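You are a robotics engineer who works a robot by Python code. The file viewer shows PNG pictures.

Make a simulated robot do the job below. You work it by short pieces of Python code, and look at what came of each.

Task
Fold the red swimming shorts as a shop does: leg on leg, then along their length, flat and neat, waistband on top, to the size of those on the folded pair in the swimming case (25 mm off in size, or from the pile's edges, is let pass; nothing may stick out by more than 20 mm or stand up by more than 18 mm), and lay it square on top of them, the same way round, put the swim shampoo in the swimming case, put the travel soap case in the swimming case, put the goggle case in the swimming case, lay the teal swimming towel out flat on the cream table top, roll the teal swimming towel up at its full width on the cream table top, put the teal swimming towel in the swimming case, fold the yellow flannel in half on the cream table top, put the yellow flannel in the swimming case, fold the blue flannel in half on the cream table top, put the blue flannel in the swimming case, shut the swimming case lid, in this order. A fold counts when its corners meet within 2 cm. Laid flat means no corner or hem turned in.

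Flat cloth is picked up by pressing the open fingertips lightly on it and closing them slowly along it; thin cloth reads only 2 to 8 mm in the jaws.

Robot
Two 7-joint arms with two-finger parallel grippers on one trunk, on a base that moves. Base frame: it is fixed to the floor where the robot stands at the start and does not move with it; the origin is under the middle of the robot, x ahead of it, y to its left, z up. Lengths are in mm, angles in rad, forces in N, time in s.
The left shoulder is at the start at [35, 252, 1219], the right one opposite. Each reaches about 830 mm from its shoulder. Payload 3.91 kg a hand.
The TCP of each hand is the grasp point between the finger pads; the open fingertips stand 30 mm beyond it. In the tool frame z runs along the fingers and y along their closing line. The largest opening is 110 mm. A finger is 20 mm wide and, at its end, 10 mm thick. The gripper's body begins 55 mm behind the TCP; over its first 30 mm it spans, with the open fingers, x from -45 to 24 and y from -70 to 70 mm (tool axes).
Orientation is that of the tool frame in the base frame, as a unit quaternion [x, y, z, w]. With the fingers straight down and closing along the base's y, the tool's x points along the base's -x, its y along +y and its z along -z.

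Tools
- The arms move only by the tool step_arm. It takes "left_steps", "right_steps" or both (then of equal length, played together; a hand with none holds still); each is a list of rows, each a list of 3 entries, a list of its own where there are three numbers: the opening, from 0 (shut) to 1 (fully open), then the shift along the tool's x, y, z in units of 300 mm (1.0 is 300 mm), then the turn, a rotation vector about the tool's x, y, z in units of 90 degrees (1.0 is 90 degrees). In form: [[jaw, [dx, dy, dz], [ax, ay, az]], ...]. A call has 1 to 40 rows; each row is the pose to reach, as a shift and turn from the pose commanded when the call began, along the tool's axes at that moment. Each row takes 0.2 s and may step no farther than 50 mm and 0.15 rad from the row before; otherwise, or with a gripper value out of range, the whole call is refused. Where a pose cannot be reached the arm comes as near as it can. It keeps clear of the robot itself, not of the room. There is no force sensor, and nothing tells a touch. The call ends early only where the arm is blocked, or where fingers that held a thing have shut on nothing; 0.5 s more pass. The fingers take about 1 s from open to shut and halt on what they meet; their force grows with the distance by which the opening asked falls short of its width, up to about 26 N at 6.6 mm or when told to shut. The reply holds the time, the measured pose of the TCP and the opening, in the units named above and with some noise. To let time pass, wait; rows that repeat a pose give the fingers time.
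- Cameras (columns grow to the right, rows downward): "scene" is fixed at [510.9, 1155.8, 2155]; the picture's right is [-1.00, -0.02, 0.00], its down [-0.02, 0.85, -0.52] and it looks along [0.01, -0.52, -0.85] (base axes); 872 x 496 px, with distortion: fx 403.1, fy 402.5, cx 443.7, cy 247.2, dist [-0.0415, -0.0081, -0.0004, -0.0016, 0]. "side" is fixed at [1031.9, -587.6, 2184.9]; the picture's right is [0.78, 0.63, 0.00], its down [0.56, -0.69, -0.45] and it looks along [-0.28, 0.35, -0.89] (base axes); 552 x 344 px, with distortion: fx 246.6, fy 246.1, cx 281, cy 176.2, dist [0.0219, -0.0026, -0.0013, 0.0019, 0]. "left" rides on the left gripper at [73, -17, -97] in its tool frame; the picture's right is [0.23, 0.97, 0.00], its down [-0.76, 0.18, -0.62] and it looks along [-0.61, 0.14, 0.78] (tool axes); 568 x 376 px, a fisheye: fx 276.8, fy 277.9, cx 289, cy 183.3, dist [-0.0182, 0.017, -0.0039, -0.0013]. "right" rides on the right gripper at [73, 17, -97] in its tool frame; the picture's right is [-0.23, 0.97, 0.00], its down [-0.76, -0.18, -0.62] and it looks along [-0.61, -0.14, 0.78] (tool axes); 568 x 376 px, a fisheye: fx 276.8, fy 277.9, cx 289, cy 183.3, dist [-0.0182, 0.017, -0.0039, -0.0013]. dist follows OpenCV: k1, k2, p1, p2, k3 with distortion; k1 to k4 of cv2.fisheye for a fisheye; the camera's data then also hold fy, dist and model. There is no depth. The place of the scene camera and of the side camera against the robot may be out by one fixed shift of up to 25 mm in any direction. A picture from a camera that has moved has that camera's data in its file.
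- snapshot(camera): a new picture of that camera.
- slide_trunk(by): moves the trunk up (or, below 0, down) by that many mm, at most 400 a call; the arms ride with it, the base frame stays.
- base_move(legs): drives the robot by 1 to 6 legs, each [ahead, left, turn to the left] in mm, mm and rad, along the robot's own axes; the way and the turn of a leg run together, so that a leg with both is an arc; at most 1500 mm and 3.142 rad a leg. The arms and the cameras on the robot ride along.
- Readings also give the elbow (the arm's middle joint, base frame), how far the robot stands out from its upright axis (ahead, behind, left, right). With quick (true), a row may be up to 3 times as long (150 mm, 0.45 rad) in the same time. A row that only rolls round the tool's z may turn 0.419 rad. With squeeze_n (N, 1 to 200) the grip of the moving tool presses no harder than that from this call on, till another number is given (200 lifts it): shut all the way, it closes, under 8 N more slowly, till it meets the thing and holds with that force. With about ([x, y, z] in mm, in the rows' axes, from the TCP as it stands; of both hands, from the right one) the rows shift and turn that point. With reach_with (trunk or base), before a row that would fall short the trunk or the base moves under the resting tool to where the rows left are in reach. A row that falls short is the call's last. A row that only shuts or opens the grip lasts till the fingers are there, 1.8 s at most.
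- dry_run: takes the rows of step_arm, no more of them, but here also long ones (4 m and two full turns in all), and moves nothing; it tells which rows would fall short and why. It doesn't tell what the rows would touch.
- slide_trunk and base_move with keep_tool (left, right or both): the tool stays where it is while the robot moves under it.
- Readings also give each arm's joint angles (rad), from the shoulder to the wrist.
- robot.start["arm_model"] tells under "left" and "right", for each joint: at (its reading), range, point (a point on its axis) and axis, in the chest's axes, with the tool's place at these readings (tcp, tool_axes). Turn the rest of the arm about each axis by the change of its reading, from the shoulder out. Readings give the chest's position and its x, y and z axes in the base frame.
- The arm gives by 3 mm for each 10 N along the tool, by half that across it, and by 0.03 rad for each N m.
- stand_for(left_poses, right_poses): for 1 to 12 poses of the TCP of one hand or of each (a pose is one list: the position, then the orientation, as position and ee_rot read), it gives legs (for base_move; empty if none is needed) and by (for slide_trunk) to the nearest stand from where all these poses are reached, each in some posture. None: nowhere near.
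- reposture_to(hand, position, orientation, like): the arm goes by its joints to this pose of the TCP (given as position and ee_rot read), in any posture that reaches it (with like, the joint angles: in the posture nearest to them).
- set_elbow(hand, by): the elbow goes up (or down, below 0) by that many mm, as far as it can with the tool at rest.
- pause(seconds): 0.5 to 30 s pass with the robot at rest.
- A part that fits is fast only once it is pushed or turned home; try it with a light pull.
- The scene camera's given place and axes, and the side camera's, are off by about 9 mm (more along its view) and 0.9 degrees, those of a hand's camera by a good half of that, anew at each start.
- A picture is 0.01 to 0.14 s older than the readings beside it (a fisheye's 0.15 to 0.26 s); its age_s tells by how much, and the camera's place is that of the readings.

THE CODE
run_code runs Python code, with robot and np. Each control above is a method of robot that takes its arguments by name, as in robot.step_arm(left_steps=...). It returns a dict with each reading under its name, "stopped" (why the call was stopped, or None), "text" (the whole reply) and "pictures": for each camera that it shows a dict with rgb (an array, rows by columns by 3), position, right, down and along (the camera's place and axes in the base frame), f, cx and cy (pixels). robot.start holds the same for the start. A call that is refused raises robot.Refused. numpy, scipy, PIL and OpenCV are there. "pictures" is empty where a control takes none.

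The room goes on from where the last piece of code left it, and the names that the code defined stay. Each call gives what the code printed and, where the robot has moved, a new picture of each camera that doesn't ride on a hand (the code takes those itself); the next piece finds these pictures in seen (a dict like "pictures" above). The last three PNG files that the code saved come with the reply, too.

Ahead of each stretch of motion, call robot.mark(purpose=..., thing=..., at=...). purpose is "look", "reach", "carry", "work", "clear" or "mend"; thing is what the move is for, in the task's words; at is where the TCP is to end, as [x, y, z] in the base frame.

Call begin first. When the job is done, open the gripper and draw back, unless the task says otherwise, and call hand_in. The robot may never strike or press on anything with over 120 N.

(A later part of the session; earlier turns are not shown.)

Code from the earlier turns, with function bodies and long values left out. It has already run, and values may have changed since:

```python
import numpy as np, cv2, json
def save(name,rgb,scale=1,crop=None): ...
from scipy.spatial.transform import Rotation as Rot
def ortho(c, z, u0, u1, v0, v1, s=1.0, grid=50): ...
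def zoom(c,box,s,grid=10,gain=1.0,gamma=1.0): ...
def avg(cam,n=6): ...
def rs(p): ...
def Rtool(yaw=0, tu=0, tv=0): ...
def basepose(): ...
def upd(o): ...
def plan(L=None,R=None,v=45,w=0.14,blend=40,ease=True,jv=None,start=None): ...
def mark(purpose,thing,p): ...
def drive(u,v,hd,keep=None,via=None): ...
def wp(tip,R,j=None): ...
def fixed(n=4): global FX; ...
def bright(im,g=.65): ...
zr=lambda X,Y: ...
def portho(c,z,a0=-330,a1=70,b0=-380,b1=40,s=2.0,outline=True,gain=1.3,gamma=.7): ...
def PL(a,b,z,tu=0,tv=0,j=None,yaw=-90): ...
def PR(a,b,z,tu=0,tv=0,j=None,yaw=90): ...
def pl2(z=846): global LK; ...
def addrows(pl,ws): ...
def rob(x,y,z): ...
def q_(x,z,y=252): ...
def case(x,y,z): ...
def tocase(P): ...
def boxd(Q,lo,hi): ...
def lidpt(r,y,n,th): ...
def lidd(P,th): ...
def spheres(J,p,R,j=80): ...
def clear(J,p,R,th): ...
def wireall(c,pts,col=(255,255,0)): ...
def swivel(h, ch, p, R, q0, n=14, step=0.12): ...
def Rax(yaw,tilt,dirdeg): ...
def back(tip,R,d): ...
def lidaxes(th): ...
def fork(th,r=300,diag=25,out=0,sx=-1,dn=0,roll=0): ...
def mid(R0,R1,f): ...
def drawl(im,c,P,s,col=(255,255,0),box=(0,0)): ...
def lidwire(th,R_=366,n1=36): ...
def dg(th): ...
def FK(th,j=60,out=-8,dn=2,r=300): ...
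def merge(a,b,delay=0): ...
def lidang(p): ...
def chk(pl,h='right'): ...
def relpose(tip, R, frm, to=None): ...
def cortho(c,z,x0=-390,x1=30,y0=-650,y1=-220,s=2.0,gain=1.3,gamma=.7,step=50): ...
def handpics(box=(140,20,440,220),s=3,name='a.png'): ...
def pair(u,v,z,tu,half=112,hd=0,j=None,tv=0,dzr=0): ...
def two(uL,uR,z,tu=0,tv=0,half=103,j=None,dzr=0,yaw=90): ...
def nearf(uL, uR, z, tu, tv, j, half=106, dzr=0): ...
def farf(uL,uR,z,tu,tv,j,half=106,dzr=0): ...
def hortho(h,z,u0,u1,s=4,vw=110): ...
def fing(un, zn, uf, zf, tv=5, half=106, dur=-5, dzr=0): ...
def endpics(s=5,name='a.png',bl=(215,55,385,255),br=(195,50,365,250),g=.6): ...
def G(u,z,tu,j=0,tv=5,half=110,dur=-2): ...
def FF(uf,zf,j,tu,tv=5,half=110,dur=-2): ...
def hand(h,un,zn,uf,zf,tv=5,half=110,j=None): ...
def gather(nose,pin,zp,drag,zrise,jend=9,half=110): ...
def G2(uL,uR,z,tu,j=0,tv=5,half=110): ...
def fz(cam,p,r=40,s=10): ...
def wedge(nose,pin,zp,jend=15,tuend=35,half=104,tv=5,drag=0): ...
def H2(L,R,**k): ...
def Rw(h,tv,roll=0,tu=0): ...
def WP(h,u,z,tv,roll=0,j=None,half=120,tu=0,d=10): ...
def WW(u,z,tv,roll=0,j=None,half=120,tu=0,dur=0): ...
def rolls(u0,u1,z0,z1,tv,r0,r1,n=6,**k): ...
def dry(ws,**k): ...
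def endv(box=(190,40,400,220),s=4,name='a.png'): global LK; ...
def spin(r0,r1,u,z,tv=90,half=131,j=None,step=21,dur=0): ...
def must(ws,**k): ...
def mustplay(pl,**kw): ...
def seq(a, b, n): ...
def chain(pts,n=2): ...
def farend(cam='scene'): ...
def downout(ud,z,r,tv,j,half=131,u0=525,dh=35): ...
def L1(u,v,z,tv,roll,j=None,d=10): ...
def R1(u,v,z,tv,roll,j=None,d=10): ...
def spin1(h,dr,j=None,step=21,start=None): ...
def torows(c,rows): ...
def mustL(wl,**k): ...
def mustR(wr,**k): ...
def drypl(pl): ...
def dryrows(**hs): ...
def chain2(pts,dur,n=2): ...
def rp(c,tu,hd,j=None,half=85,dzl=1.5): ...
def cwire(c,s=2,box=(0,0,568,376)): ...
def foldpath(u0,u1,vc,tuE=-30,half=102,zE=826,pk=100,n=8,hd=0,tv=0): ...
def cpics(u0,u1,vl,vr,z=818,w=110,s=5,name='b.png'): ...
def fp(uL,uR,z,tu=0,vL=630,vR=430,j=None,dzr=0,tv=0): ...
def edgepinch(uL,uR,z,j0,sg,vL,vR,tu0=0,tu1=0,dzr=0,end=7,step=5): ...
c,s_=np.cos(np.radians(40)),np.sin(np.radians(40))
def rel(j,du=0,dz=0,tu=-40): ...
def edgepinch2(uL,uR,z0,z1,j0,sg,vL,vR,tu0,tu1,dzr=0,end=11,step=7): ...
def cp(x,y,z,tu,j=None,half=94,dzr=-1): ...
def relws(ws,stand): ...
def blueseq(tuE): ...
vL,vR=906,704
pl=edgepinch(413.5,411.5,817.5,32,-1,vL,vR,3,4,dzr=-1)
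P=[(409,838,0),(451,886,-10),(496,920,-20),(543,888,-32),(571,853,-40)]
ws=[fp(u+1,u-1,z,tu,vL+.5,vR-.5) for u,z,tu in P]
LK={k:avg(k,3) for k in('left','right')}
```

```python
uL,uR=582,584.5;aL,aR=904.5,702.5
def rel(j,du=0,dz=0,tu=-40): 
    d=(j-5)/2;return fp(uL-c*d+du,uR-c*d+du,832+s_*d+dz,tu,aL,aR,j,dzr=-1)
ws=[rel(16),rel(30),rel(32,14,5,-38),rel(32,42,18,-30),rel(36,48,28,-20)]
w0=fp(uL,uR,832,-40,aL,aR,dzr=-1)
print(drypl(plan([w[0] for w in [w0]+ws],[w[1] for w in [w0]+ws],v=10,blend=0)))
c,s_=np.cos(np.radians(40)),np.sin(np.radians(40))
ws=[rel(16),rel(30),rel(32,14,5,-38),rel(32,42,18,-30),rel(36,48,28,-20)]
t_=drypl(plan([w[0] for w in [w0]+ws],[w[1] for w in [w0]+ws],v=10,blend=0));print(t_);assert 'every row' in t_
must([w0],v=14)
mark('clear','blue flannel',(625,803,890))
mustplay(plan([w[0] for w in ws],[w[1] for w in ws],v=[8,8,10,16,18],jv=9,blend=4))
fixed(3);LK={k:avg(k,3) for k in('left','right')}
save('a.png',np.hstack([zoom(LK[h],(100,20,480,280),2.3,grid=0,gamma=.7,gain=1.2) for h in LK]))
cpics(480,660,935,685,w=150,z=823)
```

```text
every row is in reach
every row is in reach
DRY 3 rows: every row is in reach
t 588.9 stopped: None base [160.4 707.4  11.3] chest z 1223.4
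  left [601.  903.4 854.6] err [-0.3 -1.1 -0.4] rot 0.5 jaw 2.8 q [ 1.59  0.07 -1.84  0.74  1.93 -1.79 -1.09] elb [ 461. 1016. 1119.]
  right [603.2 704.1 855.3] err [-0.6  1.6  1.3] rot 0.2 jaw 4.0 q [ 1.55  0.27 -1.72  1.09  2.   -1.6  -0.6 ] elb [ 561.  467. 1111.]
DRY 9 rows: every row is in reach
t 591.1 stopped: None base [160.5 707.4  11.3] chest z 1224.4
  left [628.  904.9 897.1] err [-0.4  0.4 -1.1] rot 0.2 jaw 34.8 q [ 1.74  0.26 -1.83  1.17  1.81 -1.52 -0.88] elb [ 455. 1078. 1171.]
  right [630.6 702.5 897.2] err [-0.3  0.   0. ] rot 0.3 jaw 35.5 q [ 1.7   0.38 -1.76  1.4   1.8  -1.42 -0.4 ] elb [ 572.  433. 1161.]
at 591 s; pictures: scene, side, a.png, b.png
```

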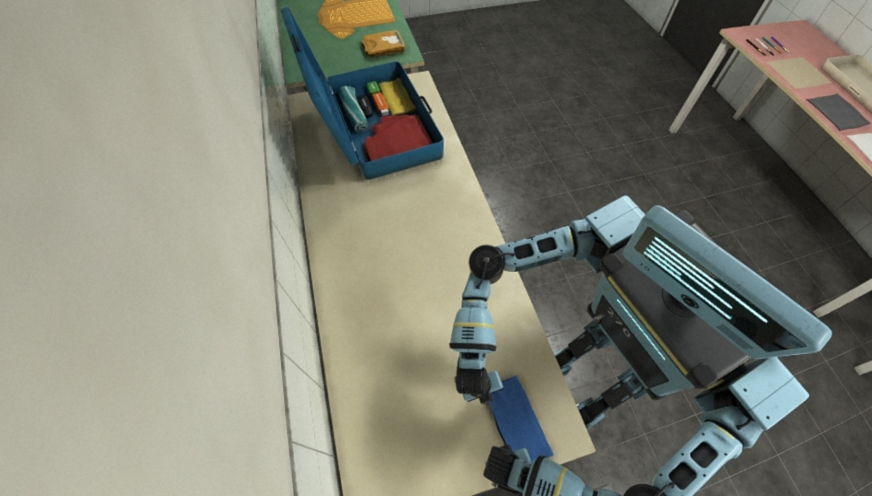

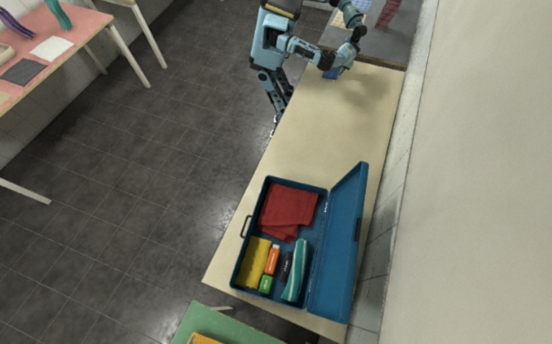

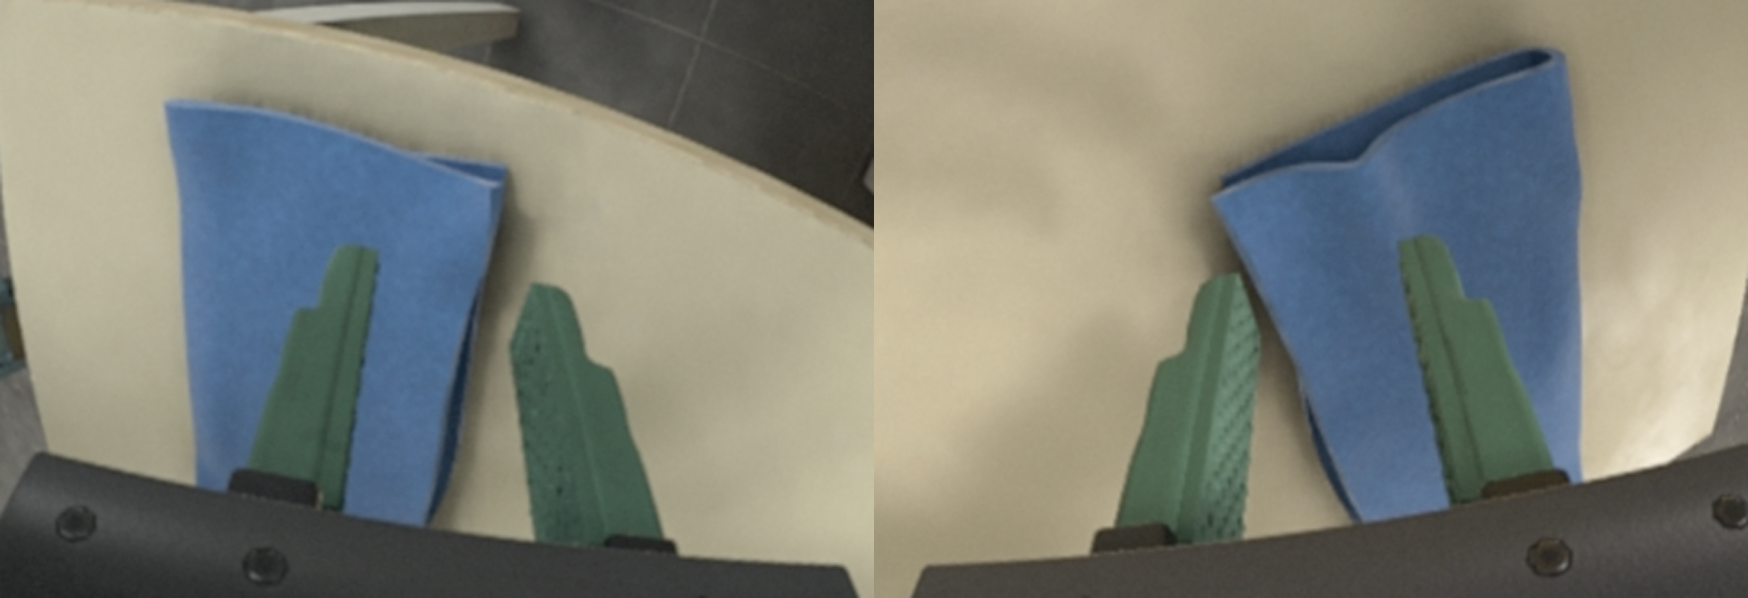

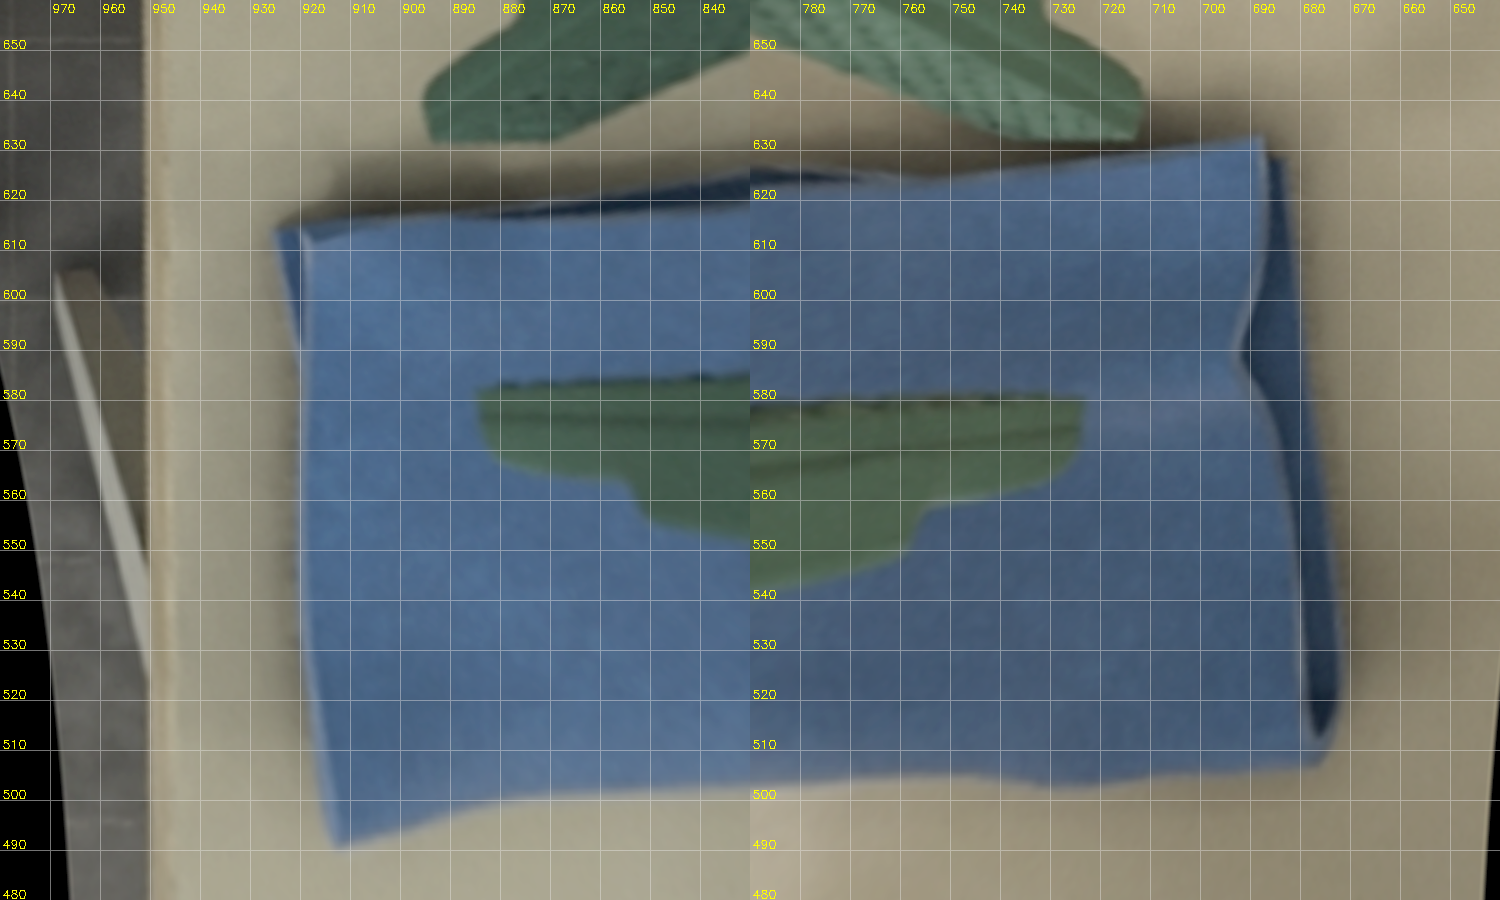

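```python
upd(robot.pause(seconds=1.0))
mark('reach','blue flannel',(599,804,850))
hd=4.2;ex=np.array([np.cos(np.radians(hd)),np.sin(np.radians(hd))]);C0=np.array([599.3,804.5])
def bp(d,z,tu,j=None,half=92,dzr=-.5): 
    p=C0+ex*d;return pair(p[0],p[1],z,tu,half=half,hd=hd,j=j,dzr=dzr)
must([bp(0.5,843,-8,54),bp(0,819,-8,54)],v=[20,10],blend=5)
endv(box=(170,50,420,220),s=3.5,name='a.png')
```

```text
DRY 6 rows: every row is in reach
t 593.7 stopped: None base [160.4 707.4  11.3] chest z 1224.3
  left [597.4 896.8 850.9] err [0.7 0.2 2.2] rot 0.3 jaw 53.7 q [ 1.72  0.37 -1.92  1.48  1.59 -1.24 -0.58] elb [ 438. 1113. 1163.]
  right [609.9 713.2 850.6] err [-0.3  0.1  2.4] rot 0.3 jaw 53.3 q [ 1.66  0.37 -1.84  1.55  1.53 -1.26 -0.25] elb [ 570.  435. 1147.]
at 594 s; pictures: scene, side, a.png
```

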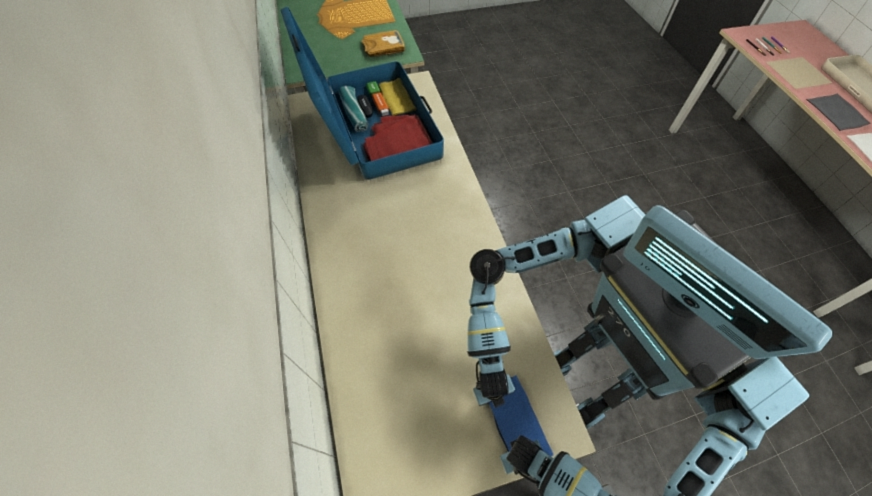

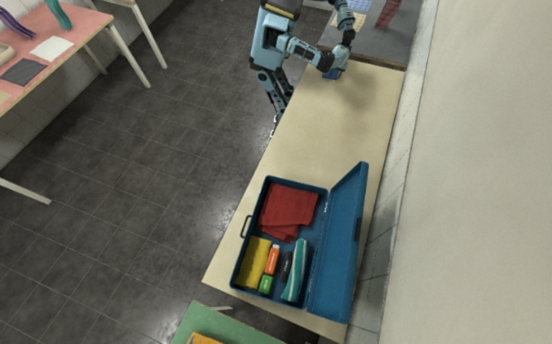

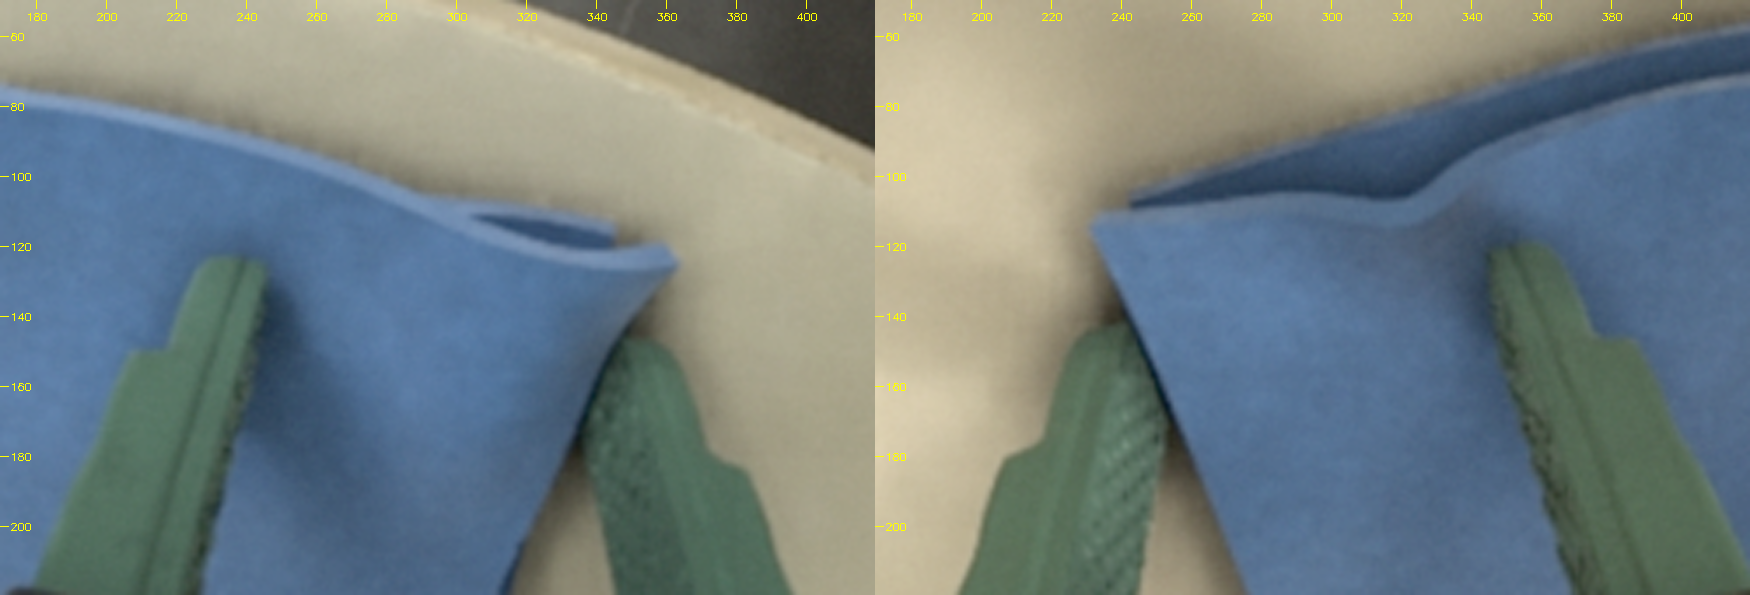

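```python
n=7;ws=[]
for i in range(1,n+1):
    f=i/n;j=54+(11-54)*f;ws.append(bp((54-j)/2,817.3+f,-7-3*f*f,j if i<n else 0))
ws.append(ws[-1])
mustplay({'left':[w[0] for w in ws],'right':[w[1] for w in ws]})
endv(box=(170,50,420,220),s=3.5,name='a.png')
```

```text
DRY 8 rows: every row is in reach
t 596.0 stopped: None base [160.5 707.4  11.3] chest z 1223.8
  left [618.1 897.5 850.1] err [-1.1 -0.7  2.3] rot 0.6 jaw 11.0 q [ 1.7   0.31 -1.89  1.32  1.66 -1.29 -0.69] elb [ 445. 1096. 1155.]
  right [631.7 715.5 851.1] err [-1.   0.8  3.8] rot 0.6 jaw 10.9 q [ 1.67  0.34 -1.83  1.43  1.61 -1.28 -0.37] elb [ 571.  445. 1147.]
at 596 s; pictures: scene, side, a.png
```

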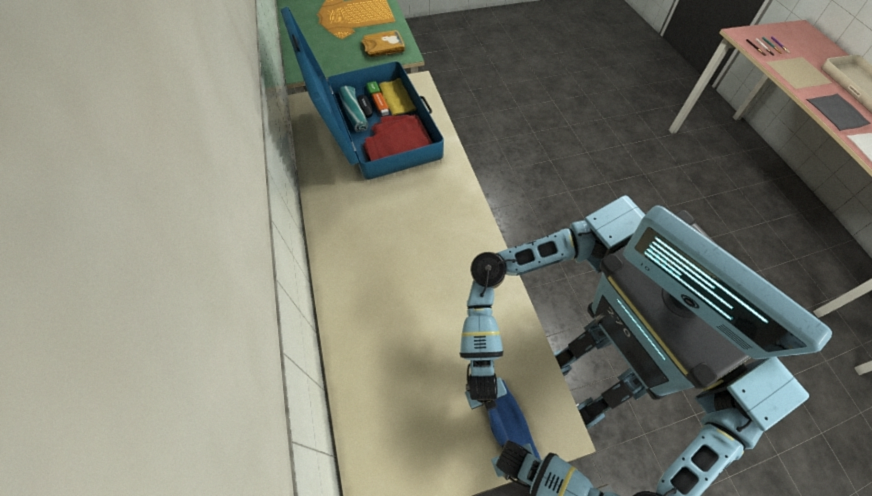

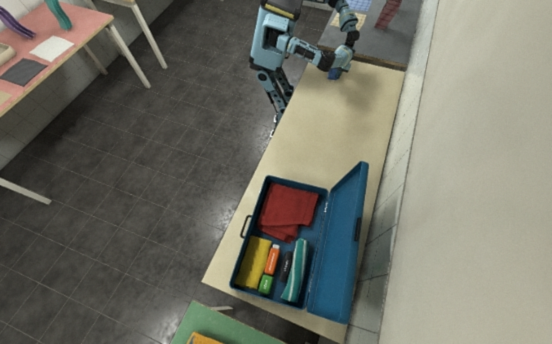

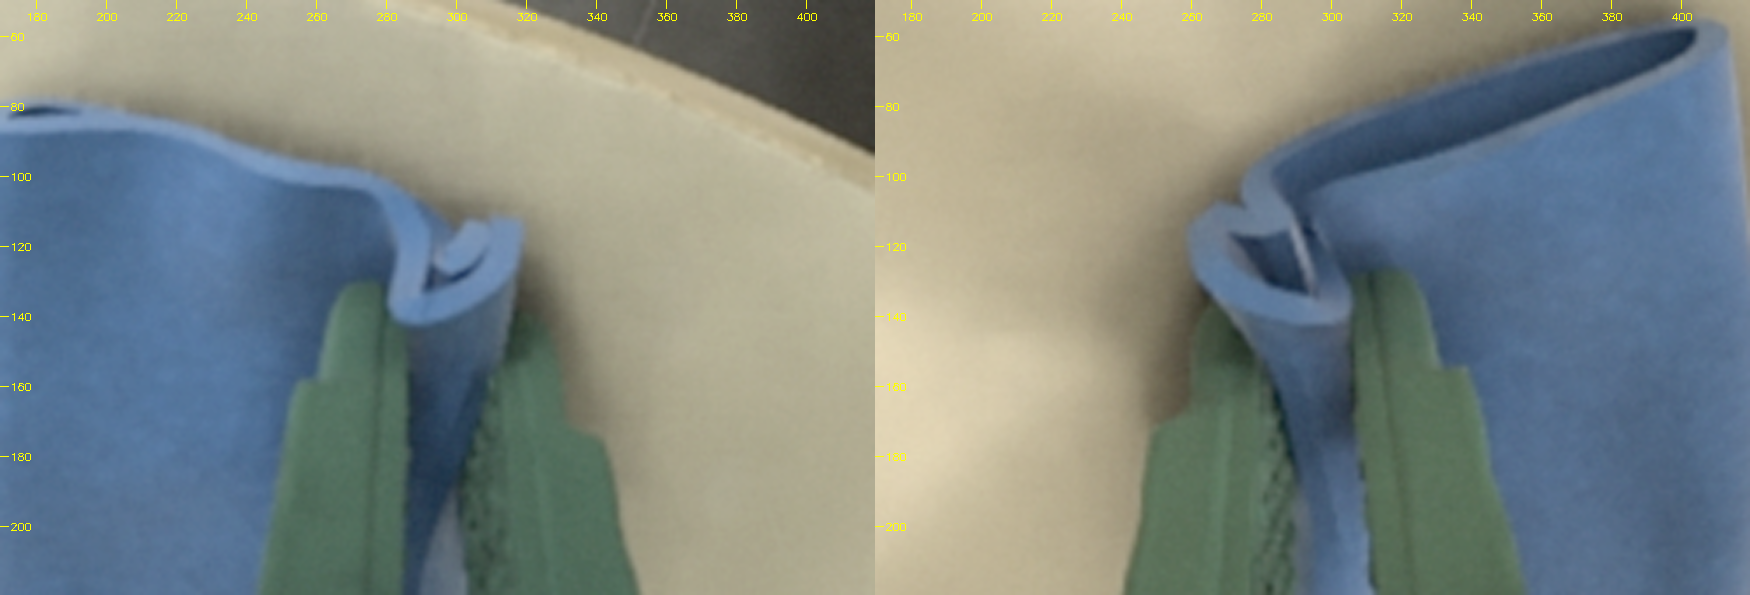

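```python
print([ (th,dg(th)) for th in (102.5,90,70,50,30,10,0)])
def flanseq(): return [cp(-300,-467,1010,4),cp(-318,-467,965,4),cp(-321,-466,912,6),cp(-298,-466,880,4),cp(-251,-466,840,3),cp(-264,-466,840,3),cp(-270,-450,975,3)]
def lidseq():
    a=fork(102.5,diag=25,out=85)
    return [(a[0],a[1],78),FK(102.5,76,out=10),FK(102.5,62)]+[FK(th) for th in (90,75,60,45,30,15,6)]+[FK(6,out=45)]
def rel1(ws,st): return [(*relpose(p,R,st),j) for p,R,j in ws]
def fill(rows,j=10): return [(p,R,j if jj is None else jj) for p,R,jj in rows]
for st in [(250,-560,0),(250,-540,8),(250,-520,12),(240,-500,14),(256,-480,15),(240,-460,12),(276,-364,20)]:
    F=relws(flanseq(),st)
    a=dryrows(left=fill([w[0] for w in F]),right=fill([w[1] for w in F]))
    Lq=rel1(lidseq(),st)
    mid=rel1([wp(case(-260,-150,1060),Rtool(-60,35,-30),60)],st)
    b_=dryrows(left=fill([F[-1][0]])+mid+Lq)
    print(st,'| F:',a[:130].replace('\n',' '),'| L:',b_[:150])
```

```text
[(102.5, np.float64(25.0)), (90, np.float64(25.0)), (70, np.float64(20.0)), (50, np.float64(15.0)), (30, np.float64(10.625)), (10, np.float64(6.666666666666666)), (0, np.float64(5.0))]
(250, -560, 0) | F: every row is in reach | L: left hand would fall short: row 2, 3 (row 2: joint 4 at its end (1 is at the shoulder); short by 82.0 mm and 0.314 rad; another posture of the arm rea
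(250, -540, 8) | F: right hand would fall short: row 2, 3 (row 2: joint 4 at its end (1 is at the shoulder); short by 37.0 mm and 0.0 rad; another pos | L: left hand would fall short: row 2, 3 (row 2: joint 4 at its end (1 is at the shoulder); short by 42.0 mm and 0.157 rad; another posture of the arm rea
(250, -520, 12) | F: left hand would fall short: row 1, 2, 3, 4, 5, 6, 7 (row 1: the arm would meet the robot's body; short by 53.0 mm and 0.035 rad; n | L: left hand would fall short: row 1, 2 (row 1: the arm would meet the other arm; short by 227.0 mm and 0.14 rad; another posture of the arm reaches the 
(240, -500, 14) | F: left hand would fall short: row 1, 2, 3, 4, 5, 6, 7 (row 1: the arm would meet the robot's body; short by 88.0 mm and 0.035 rad; n | L: left hand would fall short: row 1, 2 (row 1: the arm would meet the other arm; short by 263.0 mm and 0.14 rad; another posture of the arm reaches the 
(256, -480, 15) | F: left hand would fall short: row 1, 2, 3, 4, 5, 6, 7 (row 1: the arm would meet the robot's body; short by 114.0 mm and 0.07 rad; n | L: left hand would fall short: row 1, 2 (row 1: the arm would meet the other arm; short by 288.0 mm and 0.14 rad; another posture of the arm reaches the 
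(240, -460, 12) | F: left hand would fall short: row 1, 2, 3, 4, 5, 6, 7 (row 1: the arm would meet the robot's body; short by 118.0 mm and 0.07 rad; n | L: left hand would fall short: row 1, 2 (row 1: the arm would meet the other arm; short by 290.0 mm and 0.14 rad; another posture of the arm reaches the 
(276, -364, 20) | F: left hand would fall short: row 1, 2, 3, 4, 5, 6, 7 (row 1: the arm would meet the robot's body; short by 248.0 mm and 0.105 rad;  | L: left hand would fall short: row 1, 2, 3, 4, 5, 6, 7, 8 (row 1: the arm would meet the other arm; short by 426.0 mm and 0.192 rad; another posture of t
at 596 s; pictures: scene, side
```

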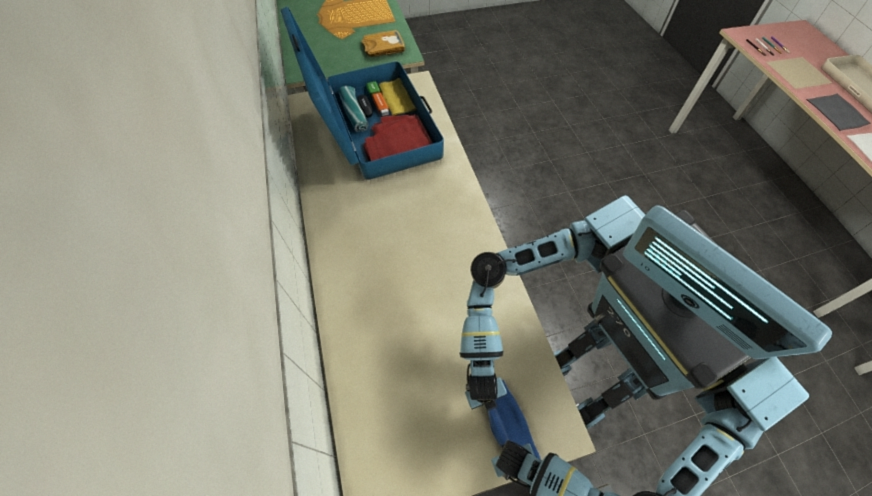

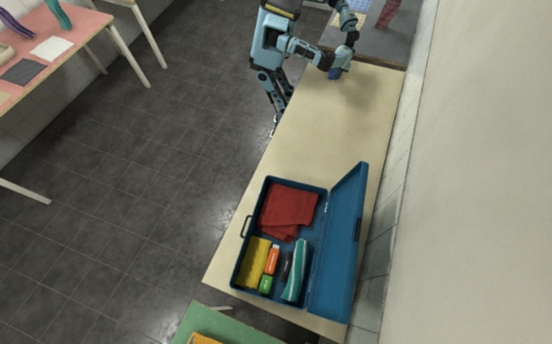

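```python
mark('carry','blue flannel',case(-250,-470,868))
b=basepose();Rz=Rot.from_euler('z',b[2],degrees=True).as_matrix();q=Rz@[385,-45,0]+[b[0],b[1],0]
must([bp(12,840,-7,half=92.5),bp(-20,905,0,half=93),pair(q[0],q[1],1025,4,half=93,hd=b[2]+5.5)],v=[14,24,34],blend=25)
endv(box=(130,30,460,240),s=2.7,name='a.png')
```

```text
DRY 11 rows: every row is in reach
t 598.7 stopped: None base [160.4 707.4  11.3] chest z 1223.6
  left [ 518.5  827.2 1054.7] err [ 0.4  0.2 -0.2] rot 0.1 jaw 9.3 q [ 2.1   0.4  -1.74  2.05  1.67 -1.42  0.15] elb [ 431. 1121. 1289.]
  right [ 571.4  648.9 1054.9] err [-0.3 -0.  -0. ] rot 0.2 jaw 8.4 q [ 2.07  0.68 -1.72  2.13  1.63 -1.45 -0.22] elb [ 548.  337. 1271.]
at 599 s; pictures: scene, side, a.png
```

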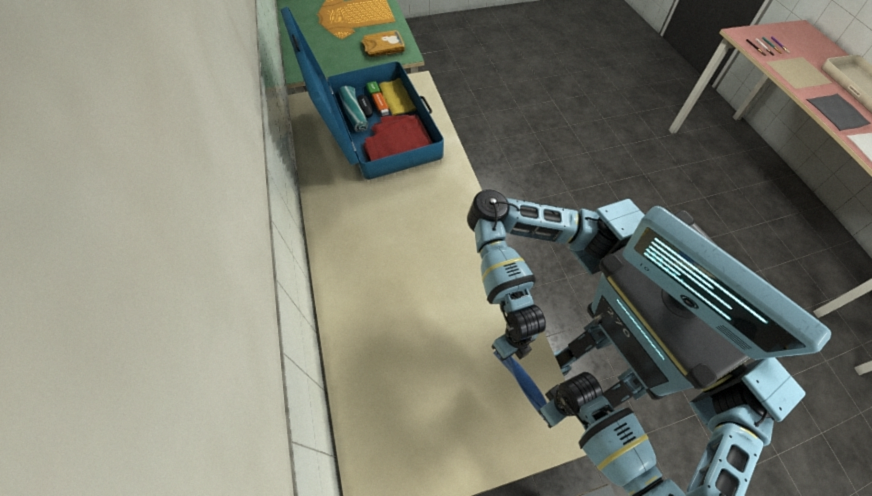

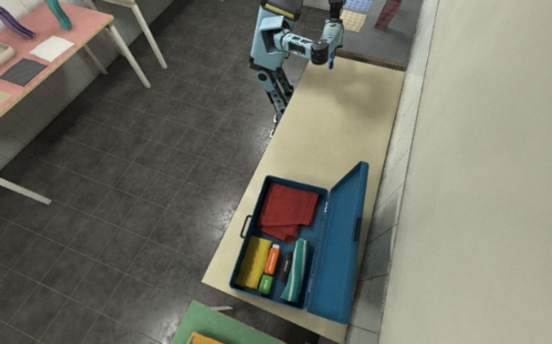

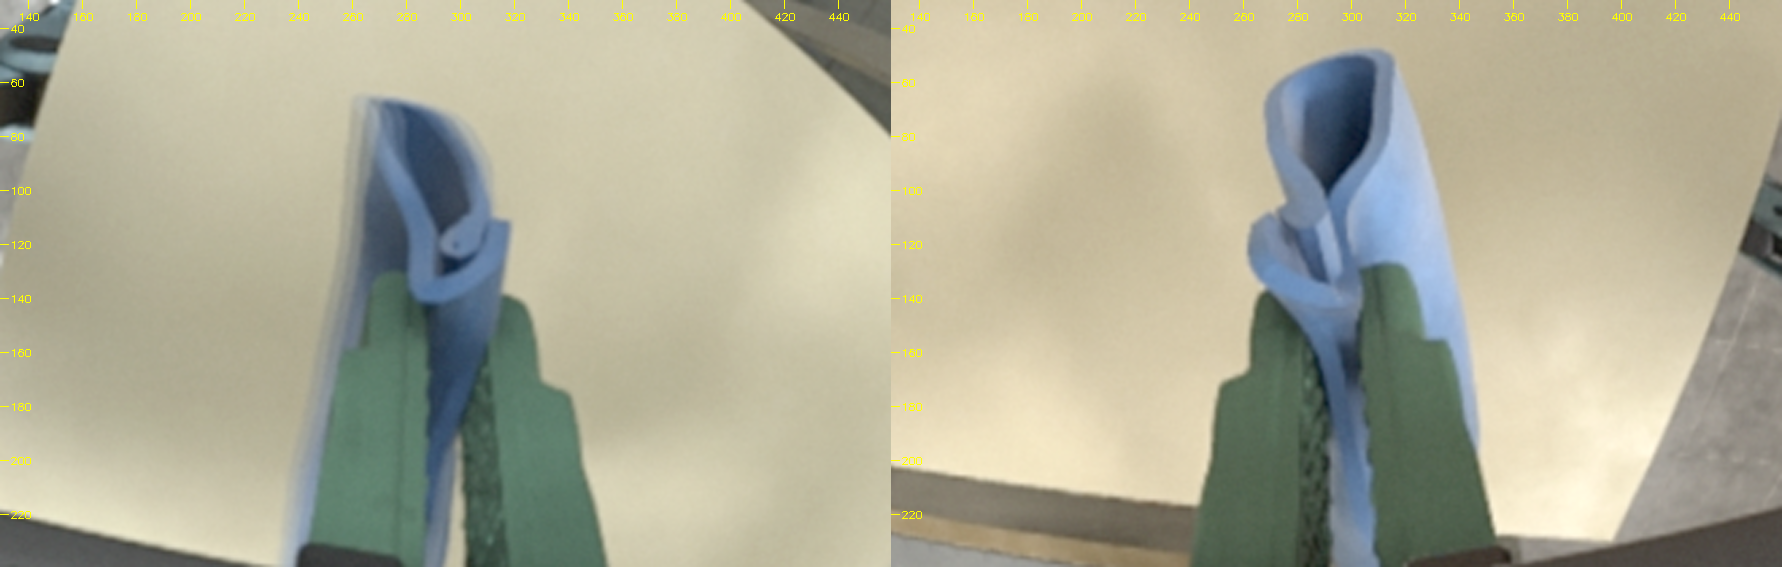

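```python
drive(238,-562,0)
must([cp(-317,-467,968,3,half=93)],v=32)
LK={k:avg(k,3) for k in('left','right')}
save('a.png',np.hstack([cwire(LK[h],1.6) for h in LK]))
save('b.png',np.hstack([cortho(LK['left'],900,-390,-150,-520,-280,s=3,step=25),cortho(LK['right'],900,-390,-150,-650,-410,s=3,step=25)]))
```

```text
t 610.2 stopped: None base [ 237.4 -555.6    0.4] chest z 1223.6
  left [ 615.4 -507.4 1054.3] err [0. 0. 0.] rot 0.0 jaw 9.1 q [ 2.1   0.4  -1.74  2.05  1.67 -1.42  0.16] elb [ 585. -203. 1289.]
  right [ 634.1 -692.2 1054.3] err [0. 0. 0.] rot 0.0 jaw 8.3 q [ 2.07  0.67 -1.72  2.13  1.63 -1.45 -0.23] elb [ 554. -994. 1271.]
DRY 7 rows: every row is in reach
t 612.8 stopped: None base [ 237.3 -555.5    0.4] chest z 1223.2
  left [ 545.7 -674.2  997.6] err [-0.1 -0.  -0.4] rot 0.2 jaw 9.1 q [ 1.98 -0.14 -1.75  1.77  1.6  -1.38  0.41] elb [ 600. -381. 1251.]
  right [ 563.9 -860.6  997.9] err [ 0.3 -1.3  0.9] rot 0.3 jaw 8.3 q [ 2.    1.31 -1.84  2.43  1.44 -1.43 -0.53] elb [  396. -1125.  1226.]
at 613 s; pictures: scene, side, a.png, b.png
```

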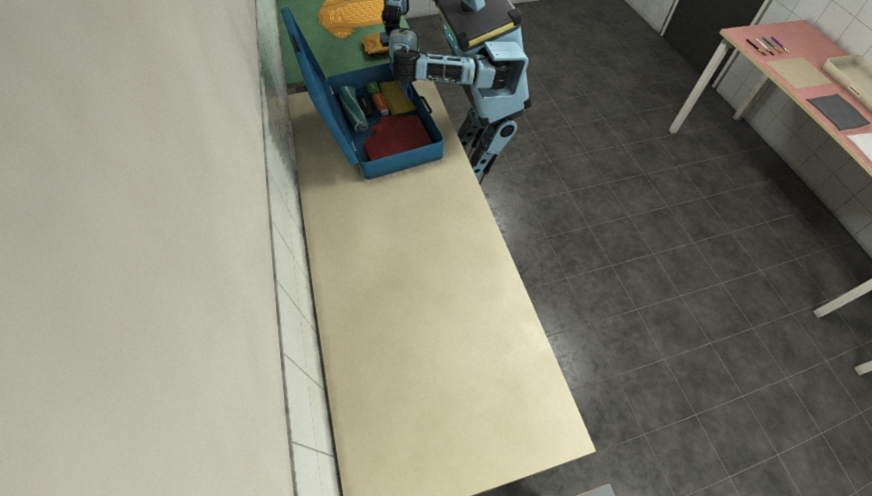

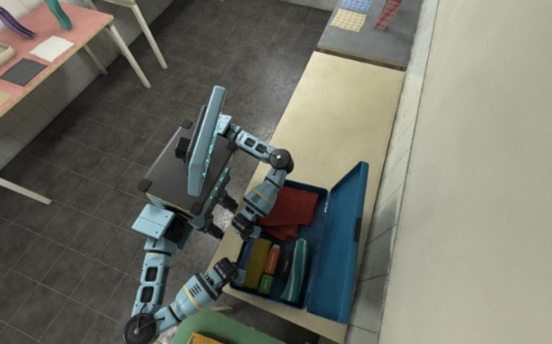

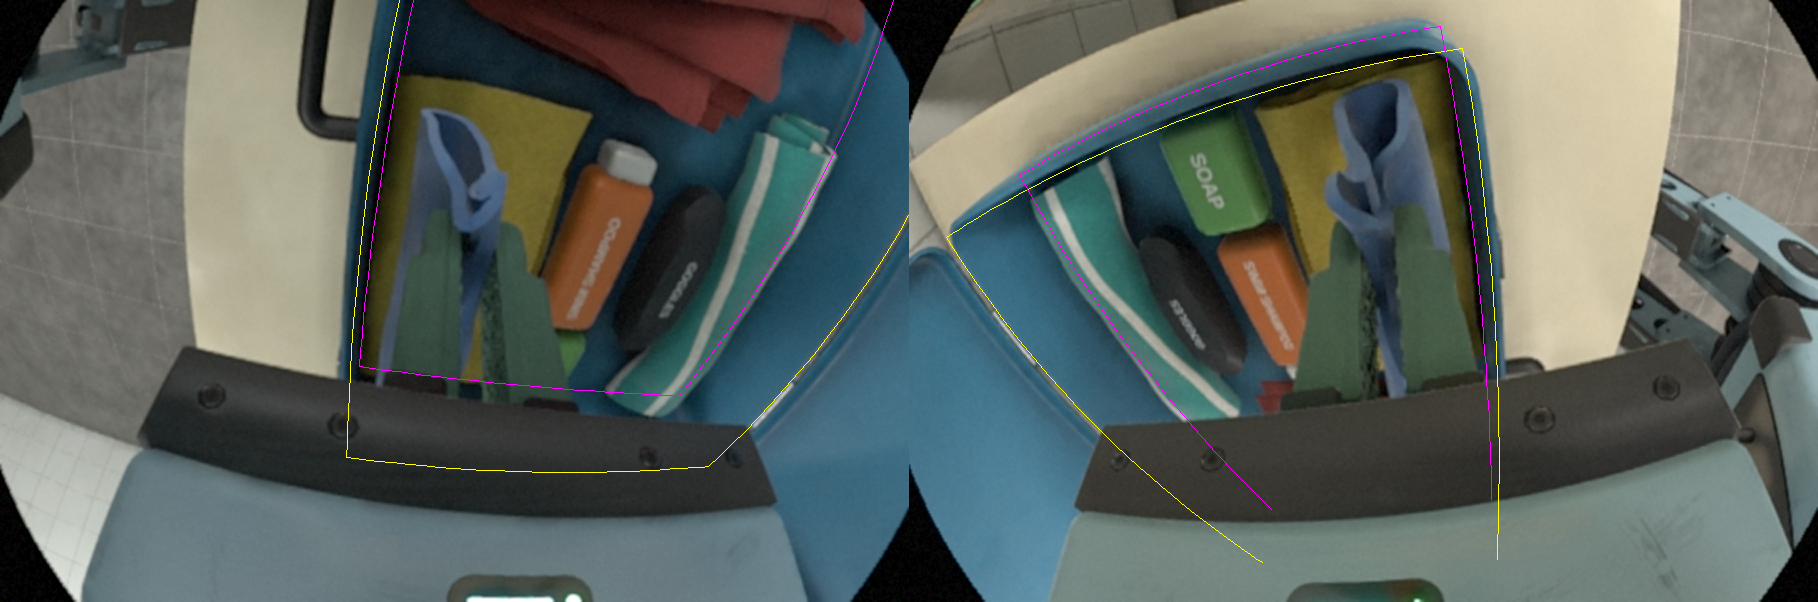

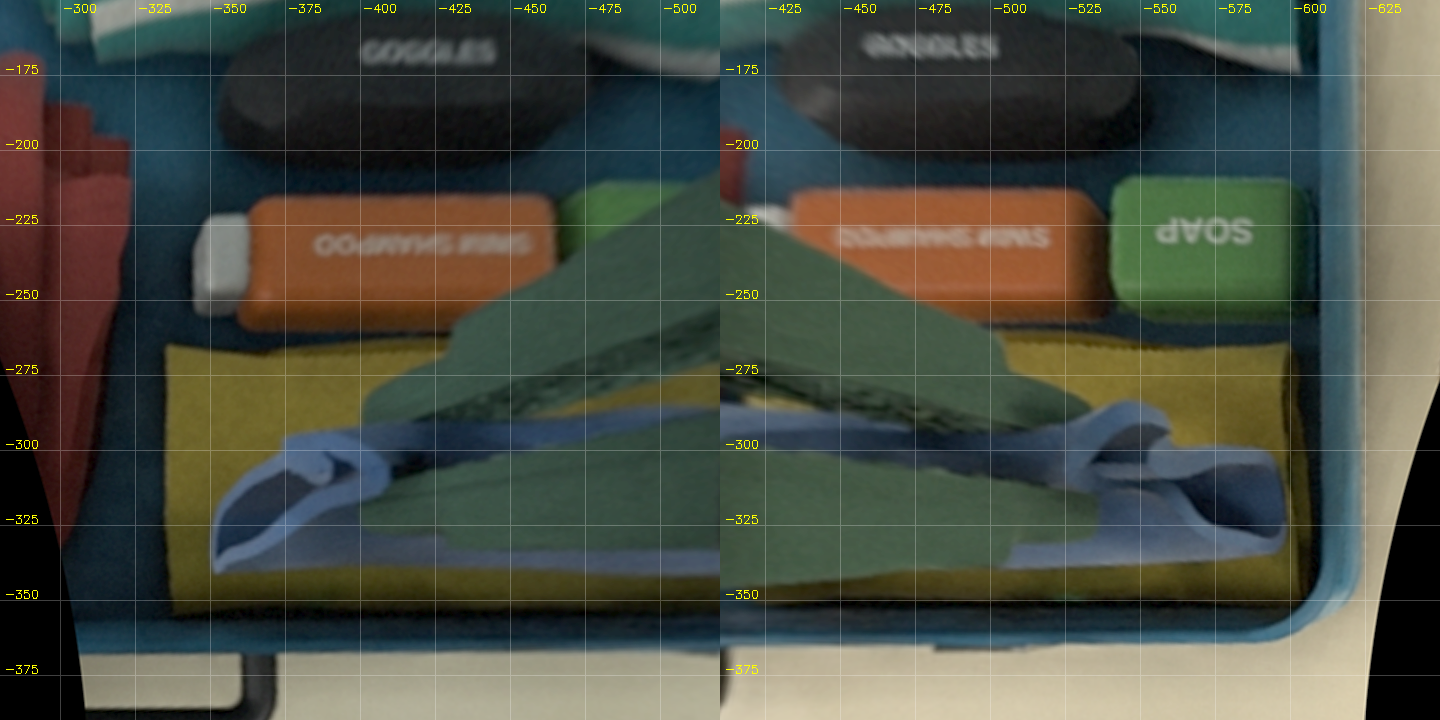

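```python
Y=-463
must([cp(-329,Y,912,-6,half=93),cp(-307,Y,879,-11,half=93),cp(-287,Y,857,-9,half=93),cp(-273,Y,847,-5,half=93)],v=[22,16,14,10],blend=12)
endv(box=(100,20,480,260),s=2.3,name='a.png')
save('b.png',np.hstack([cortho(LK['left'],840,-390,-150,-520,-280,s=3,step=25),cortho(LK['right'],840,-390,-150,-650,-410,s=3,step=25)]))
```

```text
DRY 10 rows: every row is in reach
t 615.1 stopped: None base [ 237.3 -555.5    0.4] chest z 1223.6
  left [ 592.8 -665.4  877.1] err [-0.6  0.2  0.2] rot 0.3 jaw 9.2 q [ 1.73 -0.12 -1.9   1.49  1.55 -1.24  0.13] elb [ 599. -371. 1166.]
  right [ 611.  -851.3  876.7] err [-0.3 -0.6  0.8] rot 0.3 jaw 8.3 q [ 1.77  1.04 -1.96  2.05  1.38 -1.23 -0.62] elb [  470. -1083.  1190.]
at 615 s; pictures: scene, side, a.png, b.png
```

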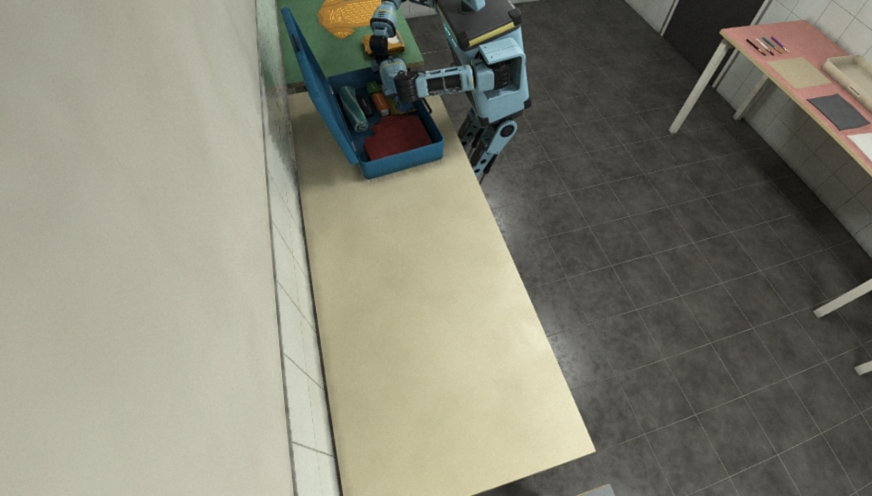

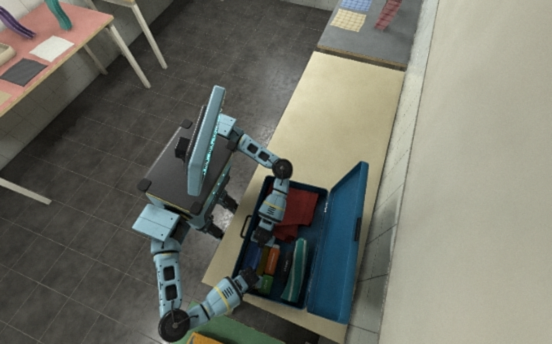

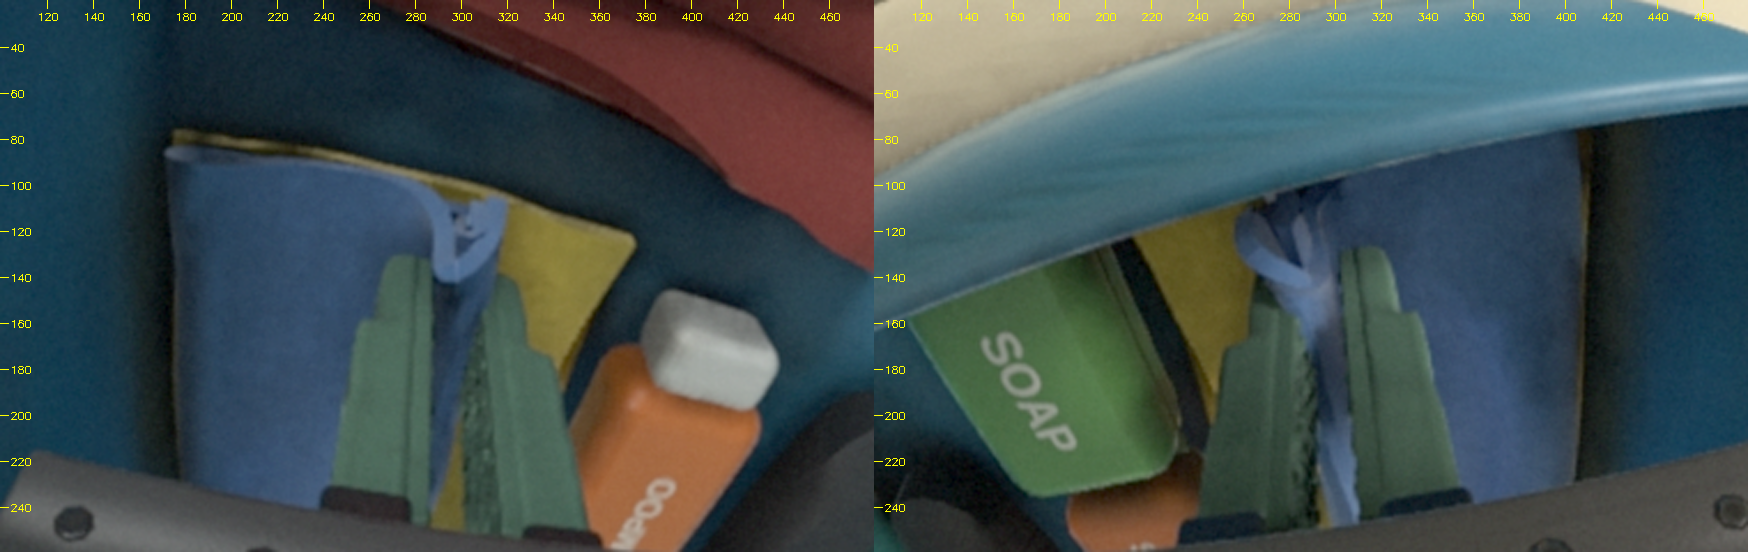

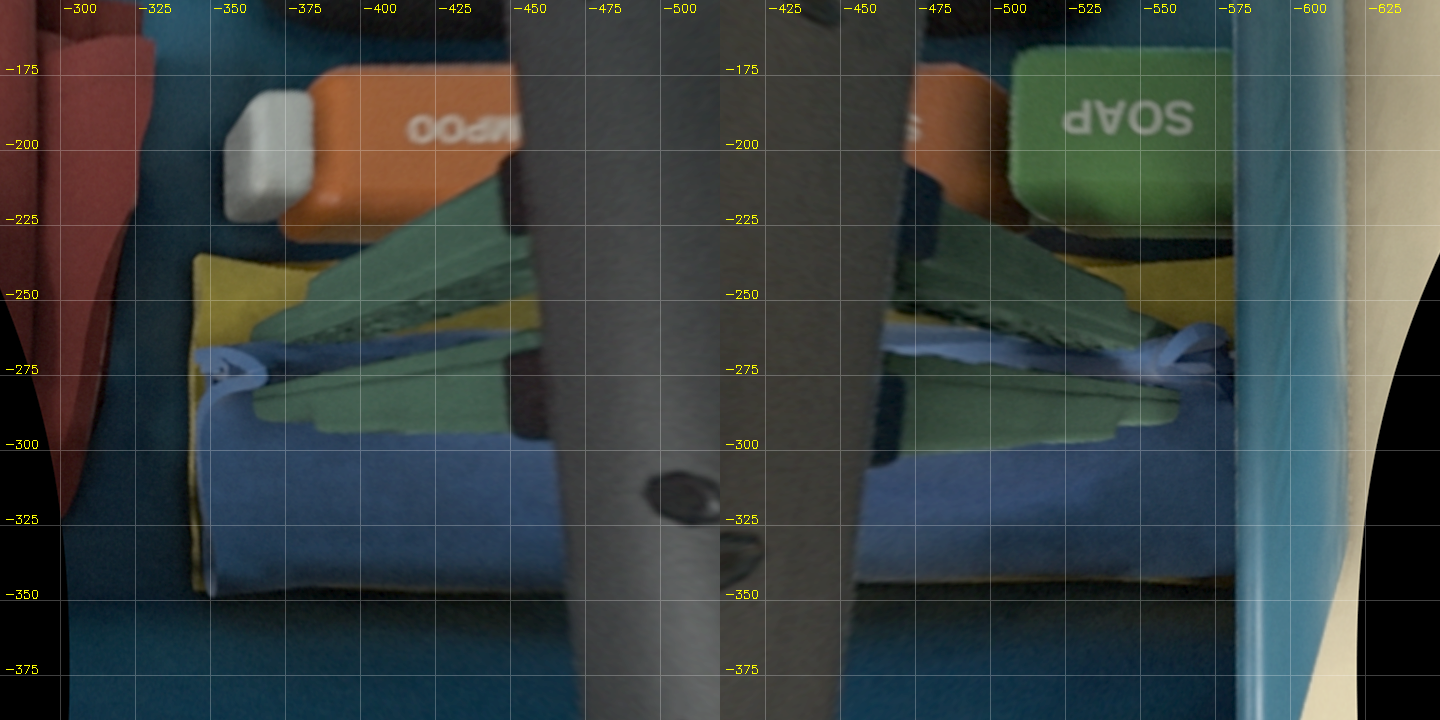

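```python
mark('clear','blue flannel',case(-262,-450,1005))
ws=[cp(-273+(j-9)/2+e,Y,z,tu,j=j,half=93) for j,e,z,tu in ((17,0,847,-3),(26,-.5,847,0),(35,-1,847,2),(43,-2,848,4))]
pl={'left':[w[0] for w in ws],'right':[w[1] for w in ws]}
up=[cp(-257,Y,862,5,j=46,half=93),cp(-255,Y,890,5,j=50,half=93),cp(-255,-445,975,5,j=50,half=95)]
p2=plan([w[0] for w in up],[w[1] for w in up],v=[9,20,36],blend=10,start={h:pl[h][-1] for h in pl})
mustplay({h:pl[h]+p2[h] for h in pl})
LK={k:avg(k,3) for k in('left','right')}
save('a.png',np.hstack([zoom(LK[h],(100,0,480,260),2.3,grid=0,gamma=.7,gain=1.3) for h in LK]))
save('b.png',np.hstack([cortho(LK['left'],840,-390,-150,-520,-280,s=3,step=25),cortho(LK['right'],840,-390,-150,-650,-410,s=3,step=25)]))
```

```text
DRY 11 rows: every row is in reach
t 617.9 stopped: None base [ 237.4 -555.6    0.4] chest z 1223.5
  left [ 604.8 -644.7 1005.2] err [ 0.6 -0.3  0.3] rot 0.3 jaw 50.0 q [ 2.01 -0.03 -1.78  1.73  1.6  -1.36  0.26] elb [ 604. -345. 1261.]
  right [ 622.9 -834.5 1004.5] err [ 0.5 -1.   0.6] rot 0.2 jaw 50.1 q [ 2.02  1.12 -1.83  2.25  1.47 -1.39 -0.53] elb [  450. -1098.  1236.]
at 618 s; pictures: scene, side, a.png, b.png
```

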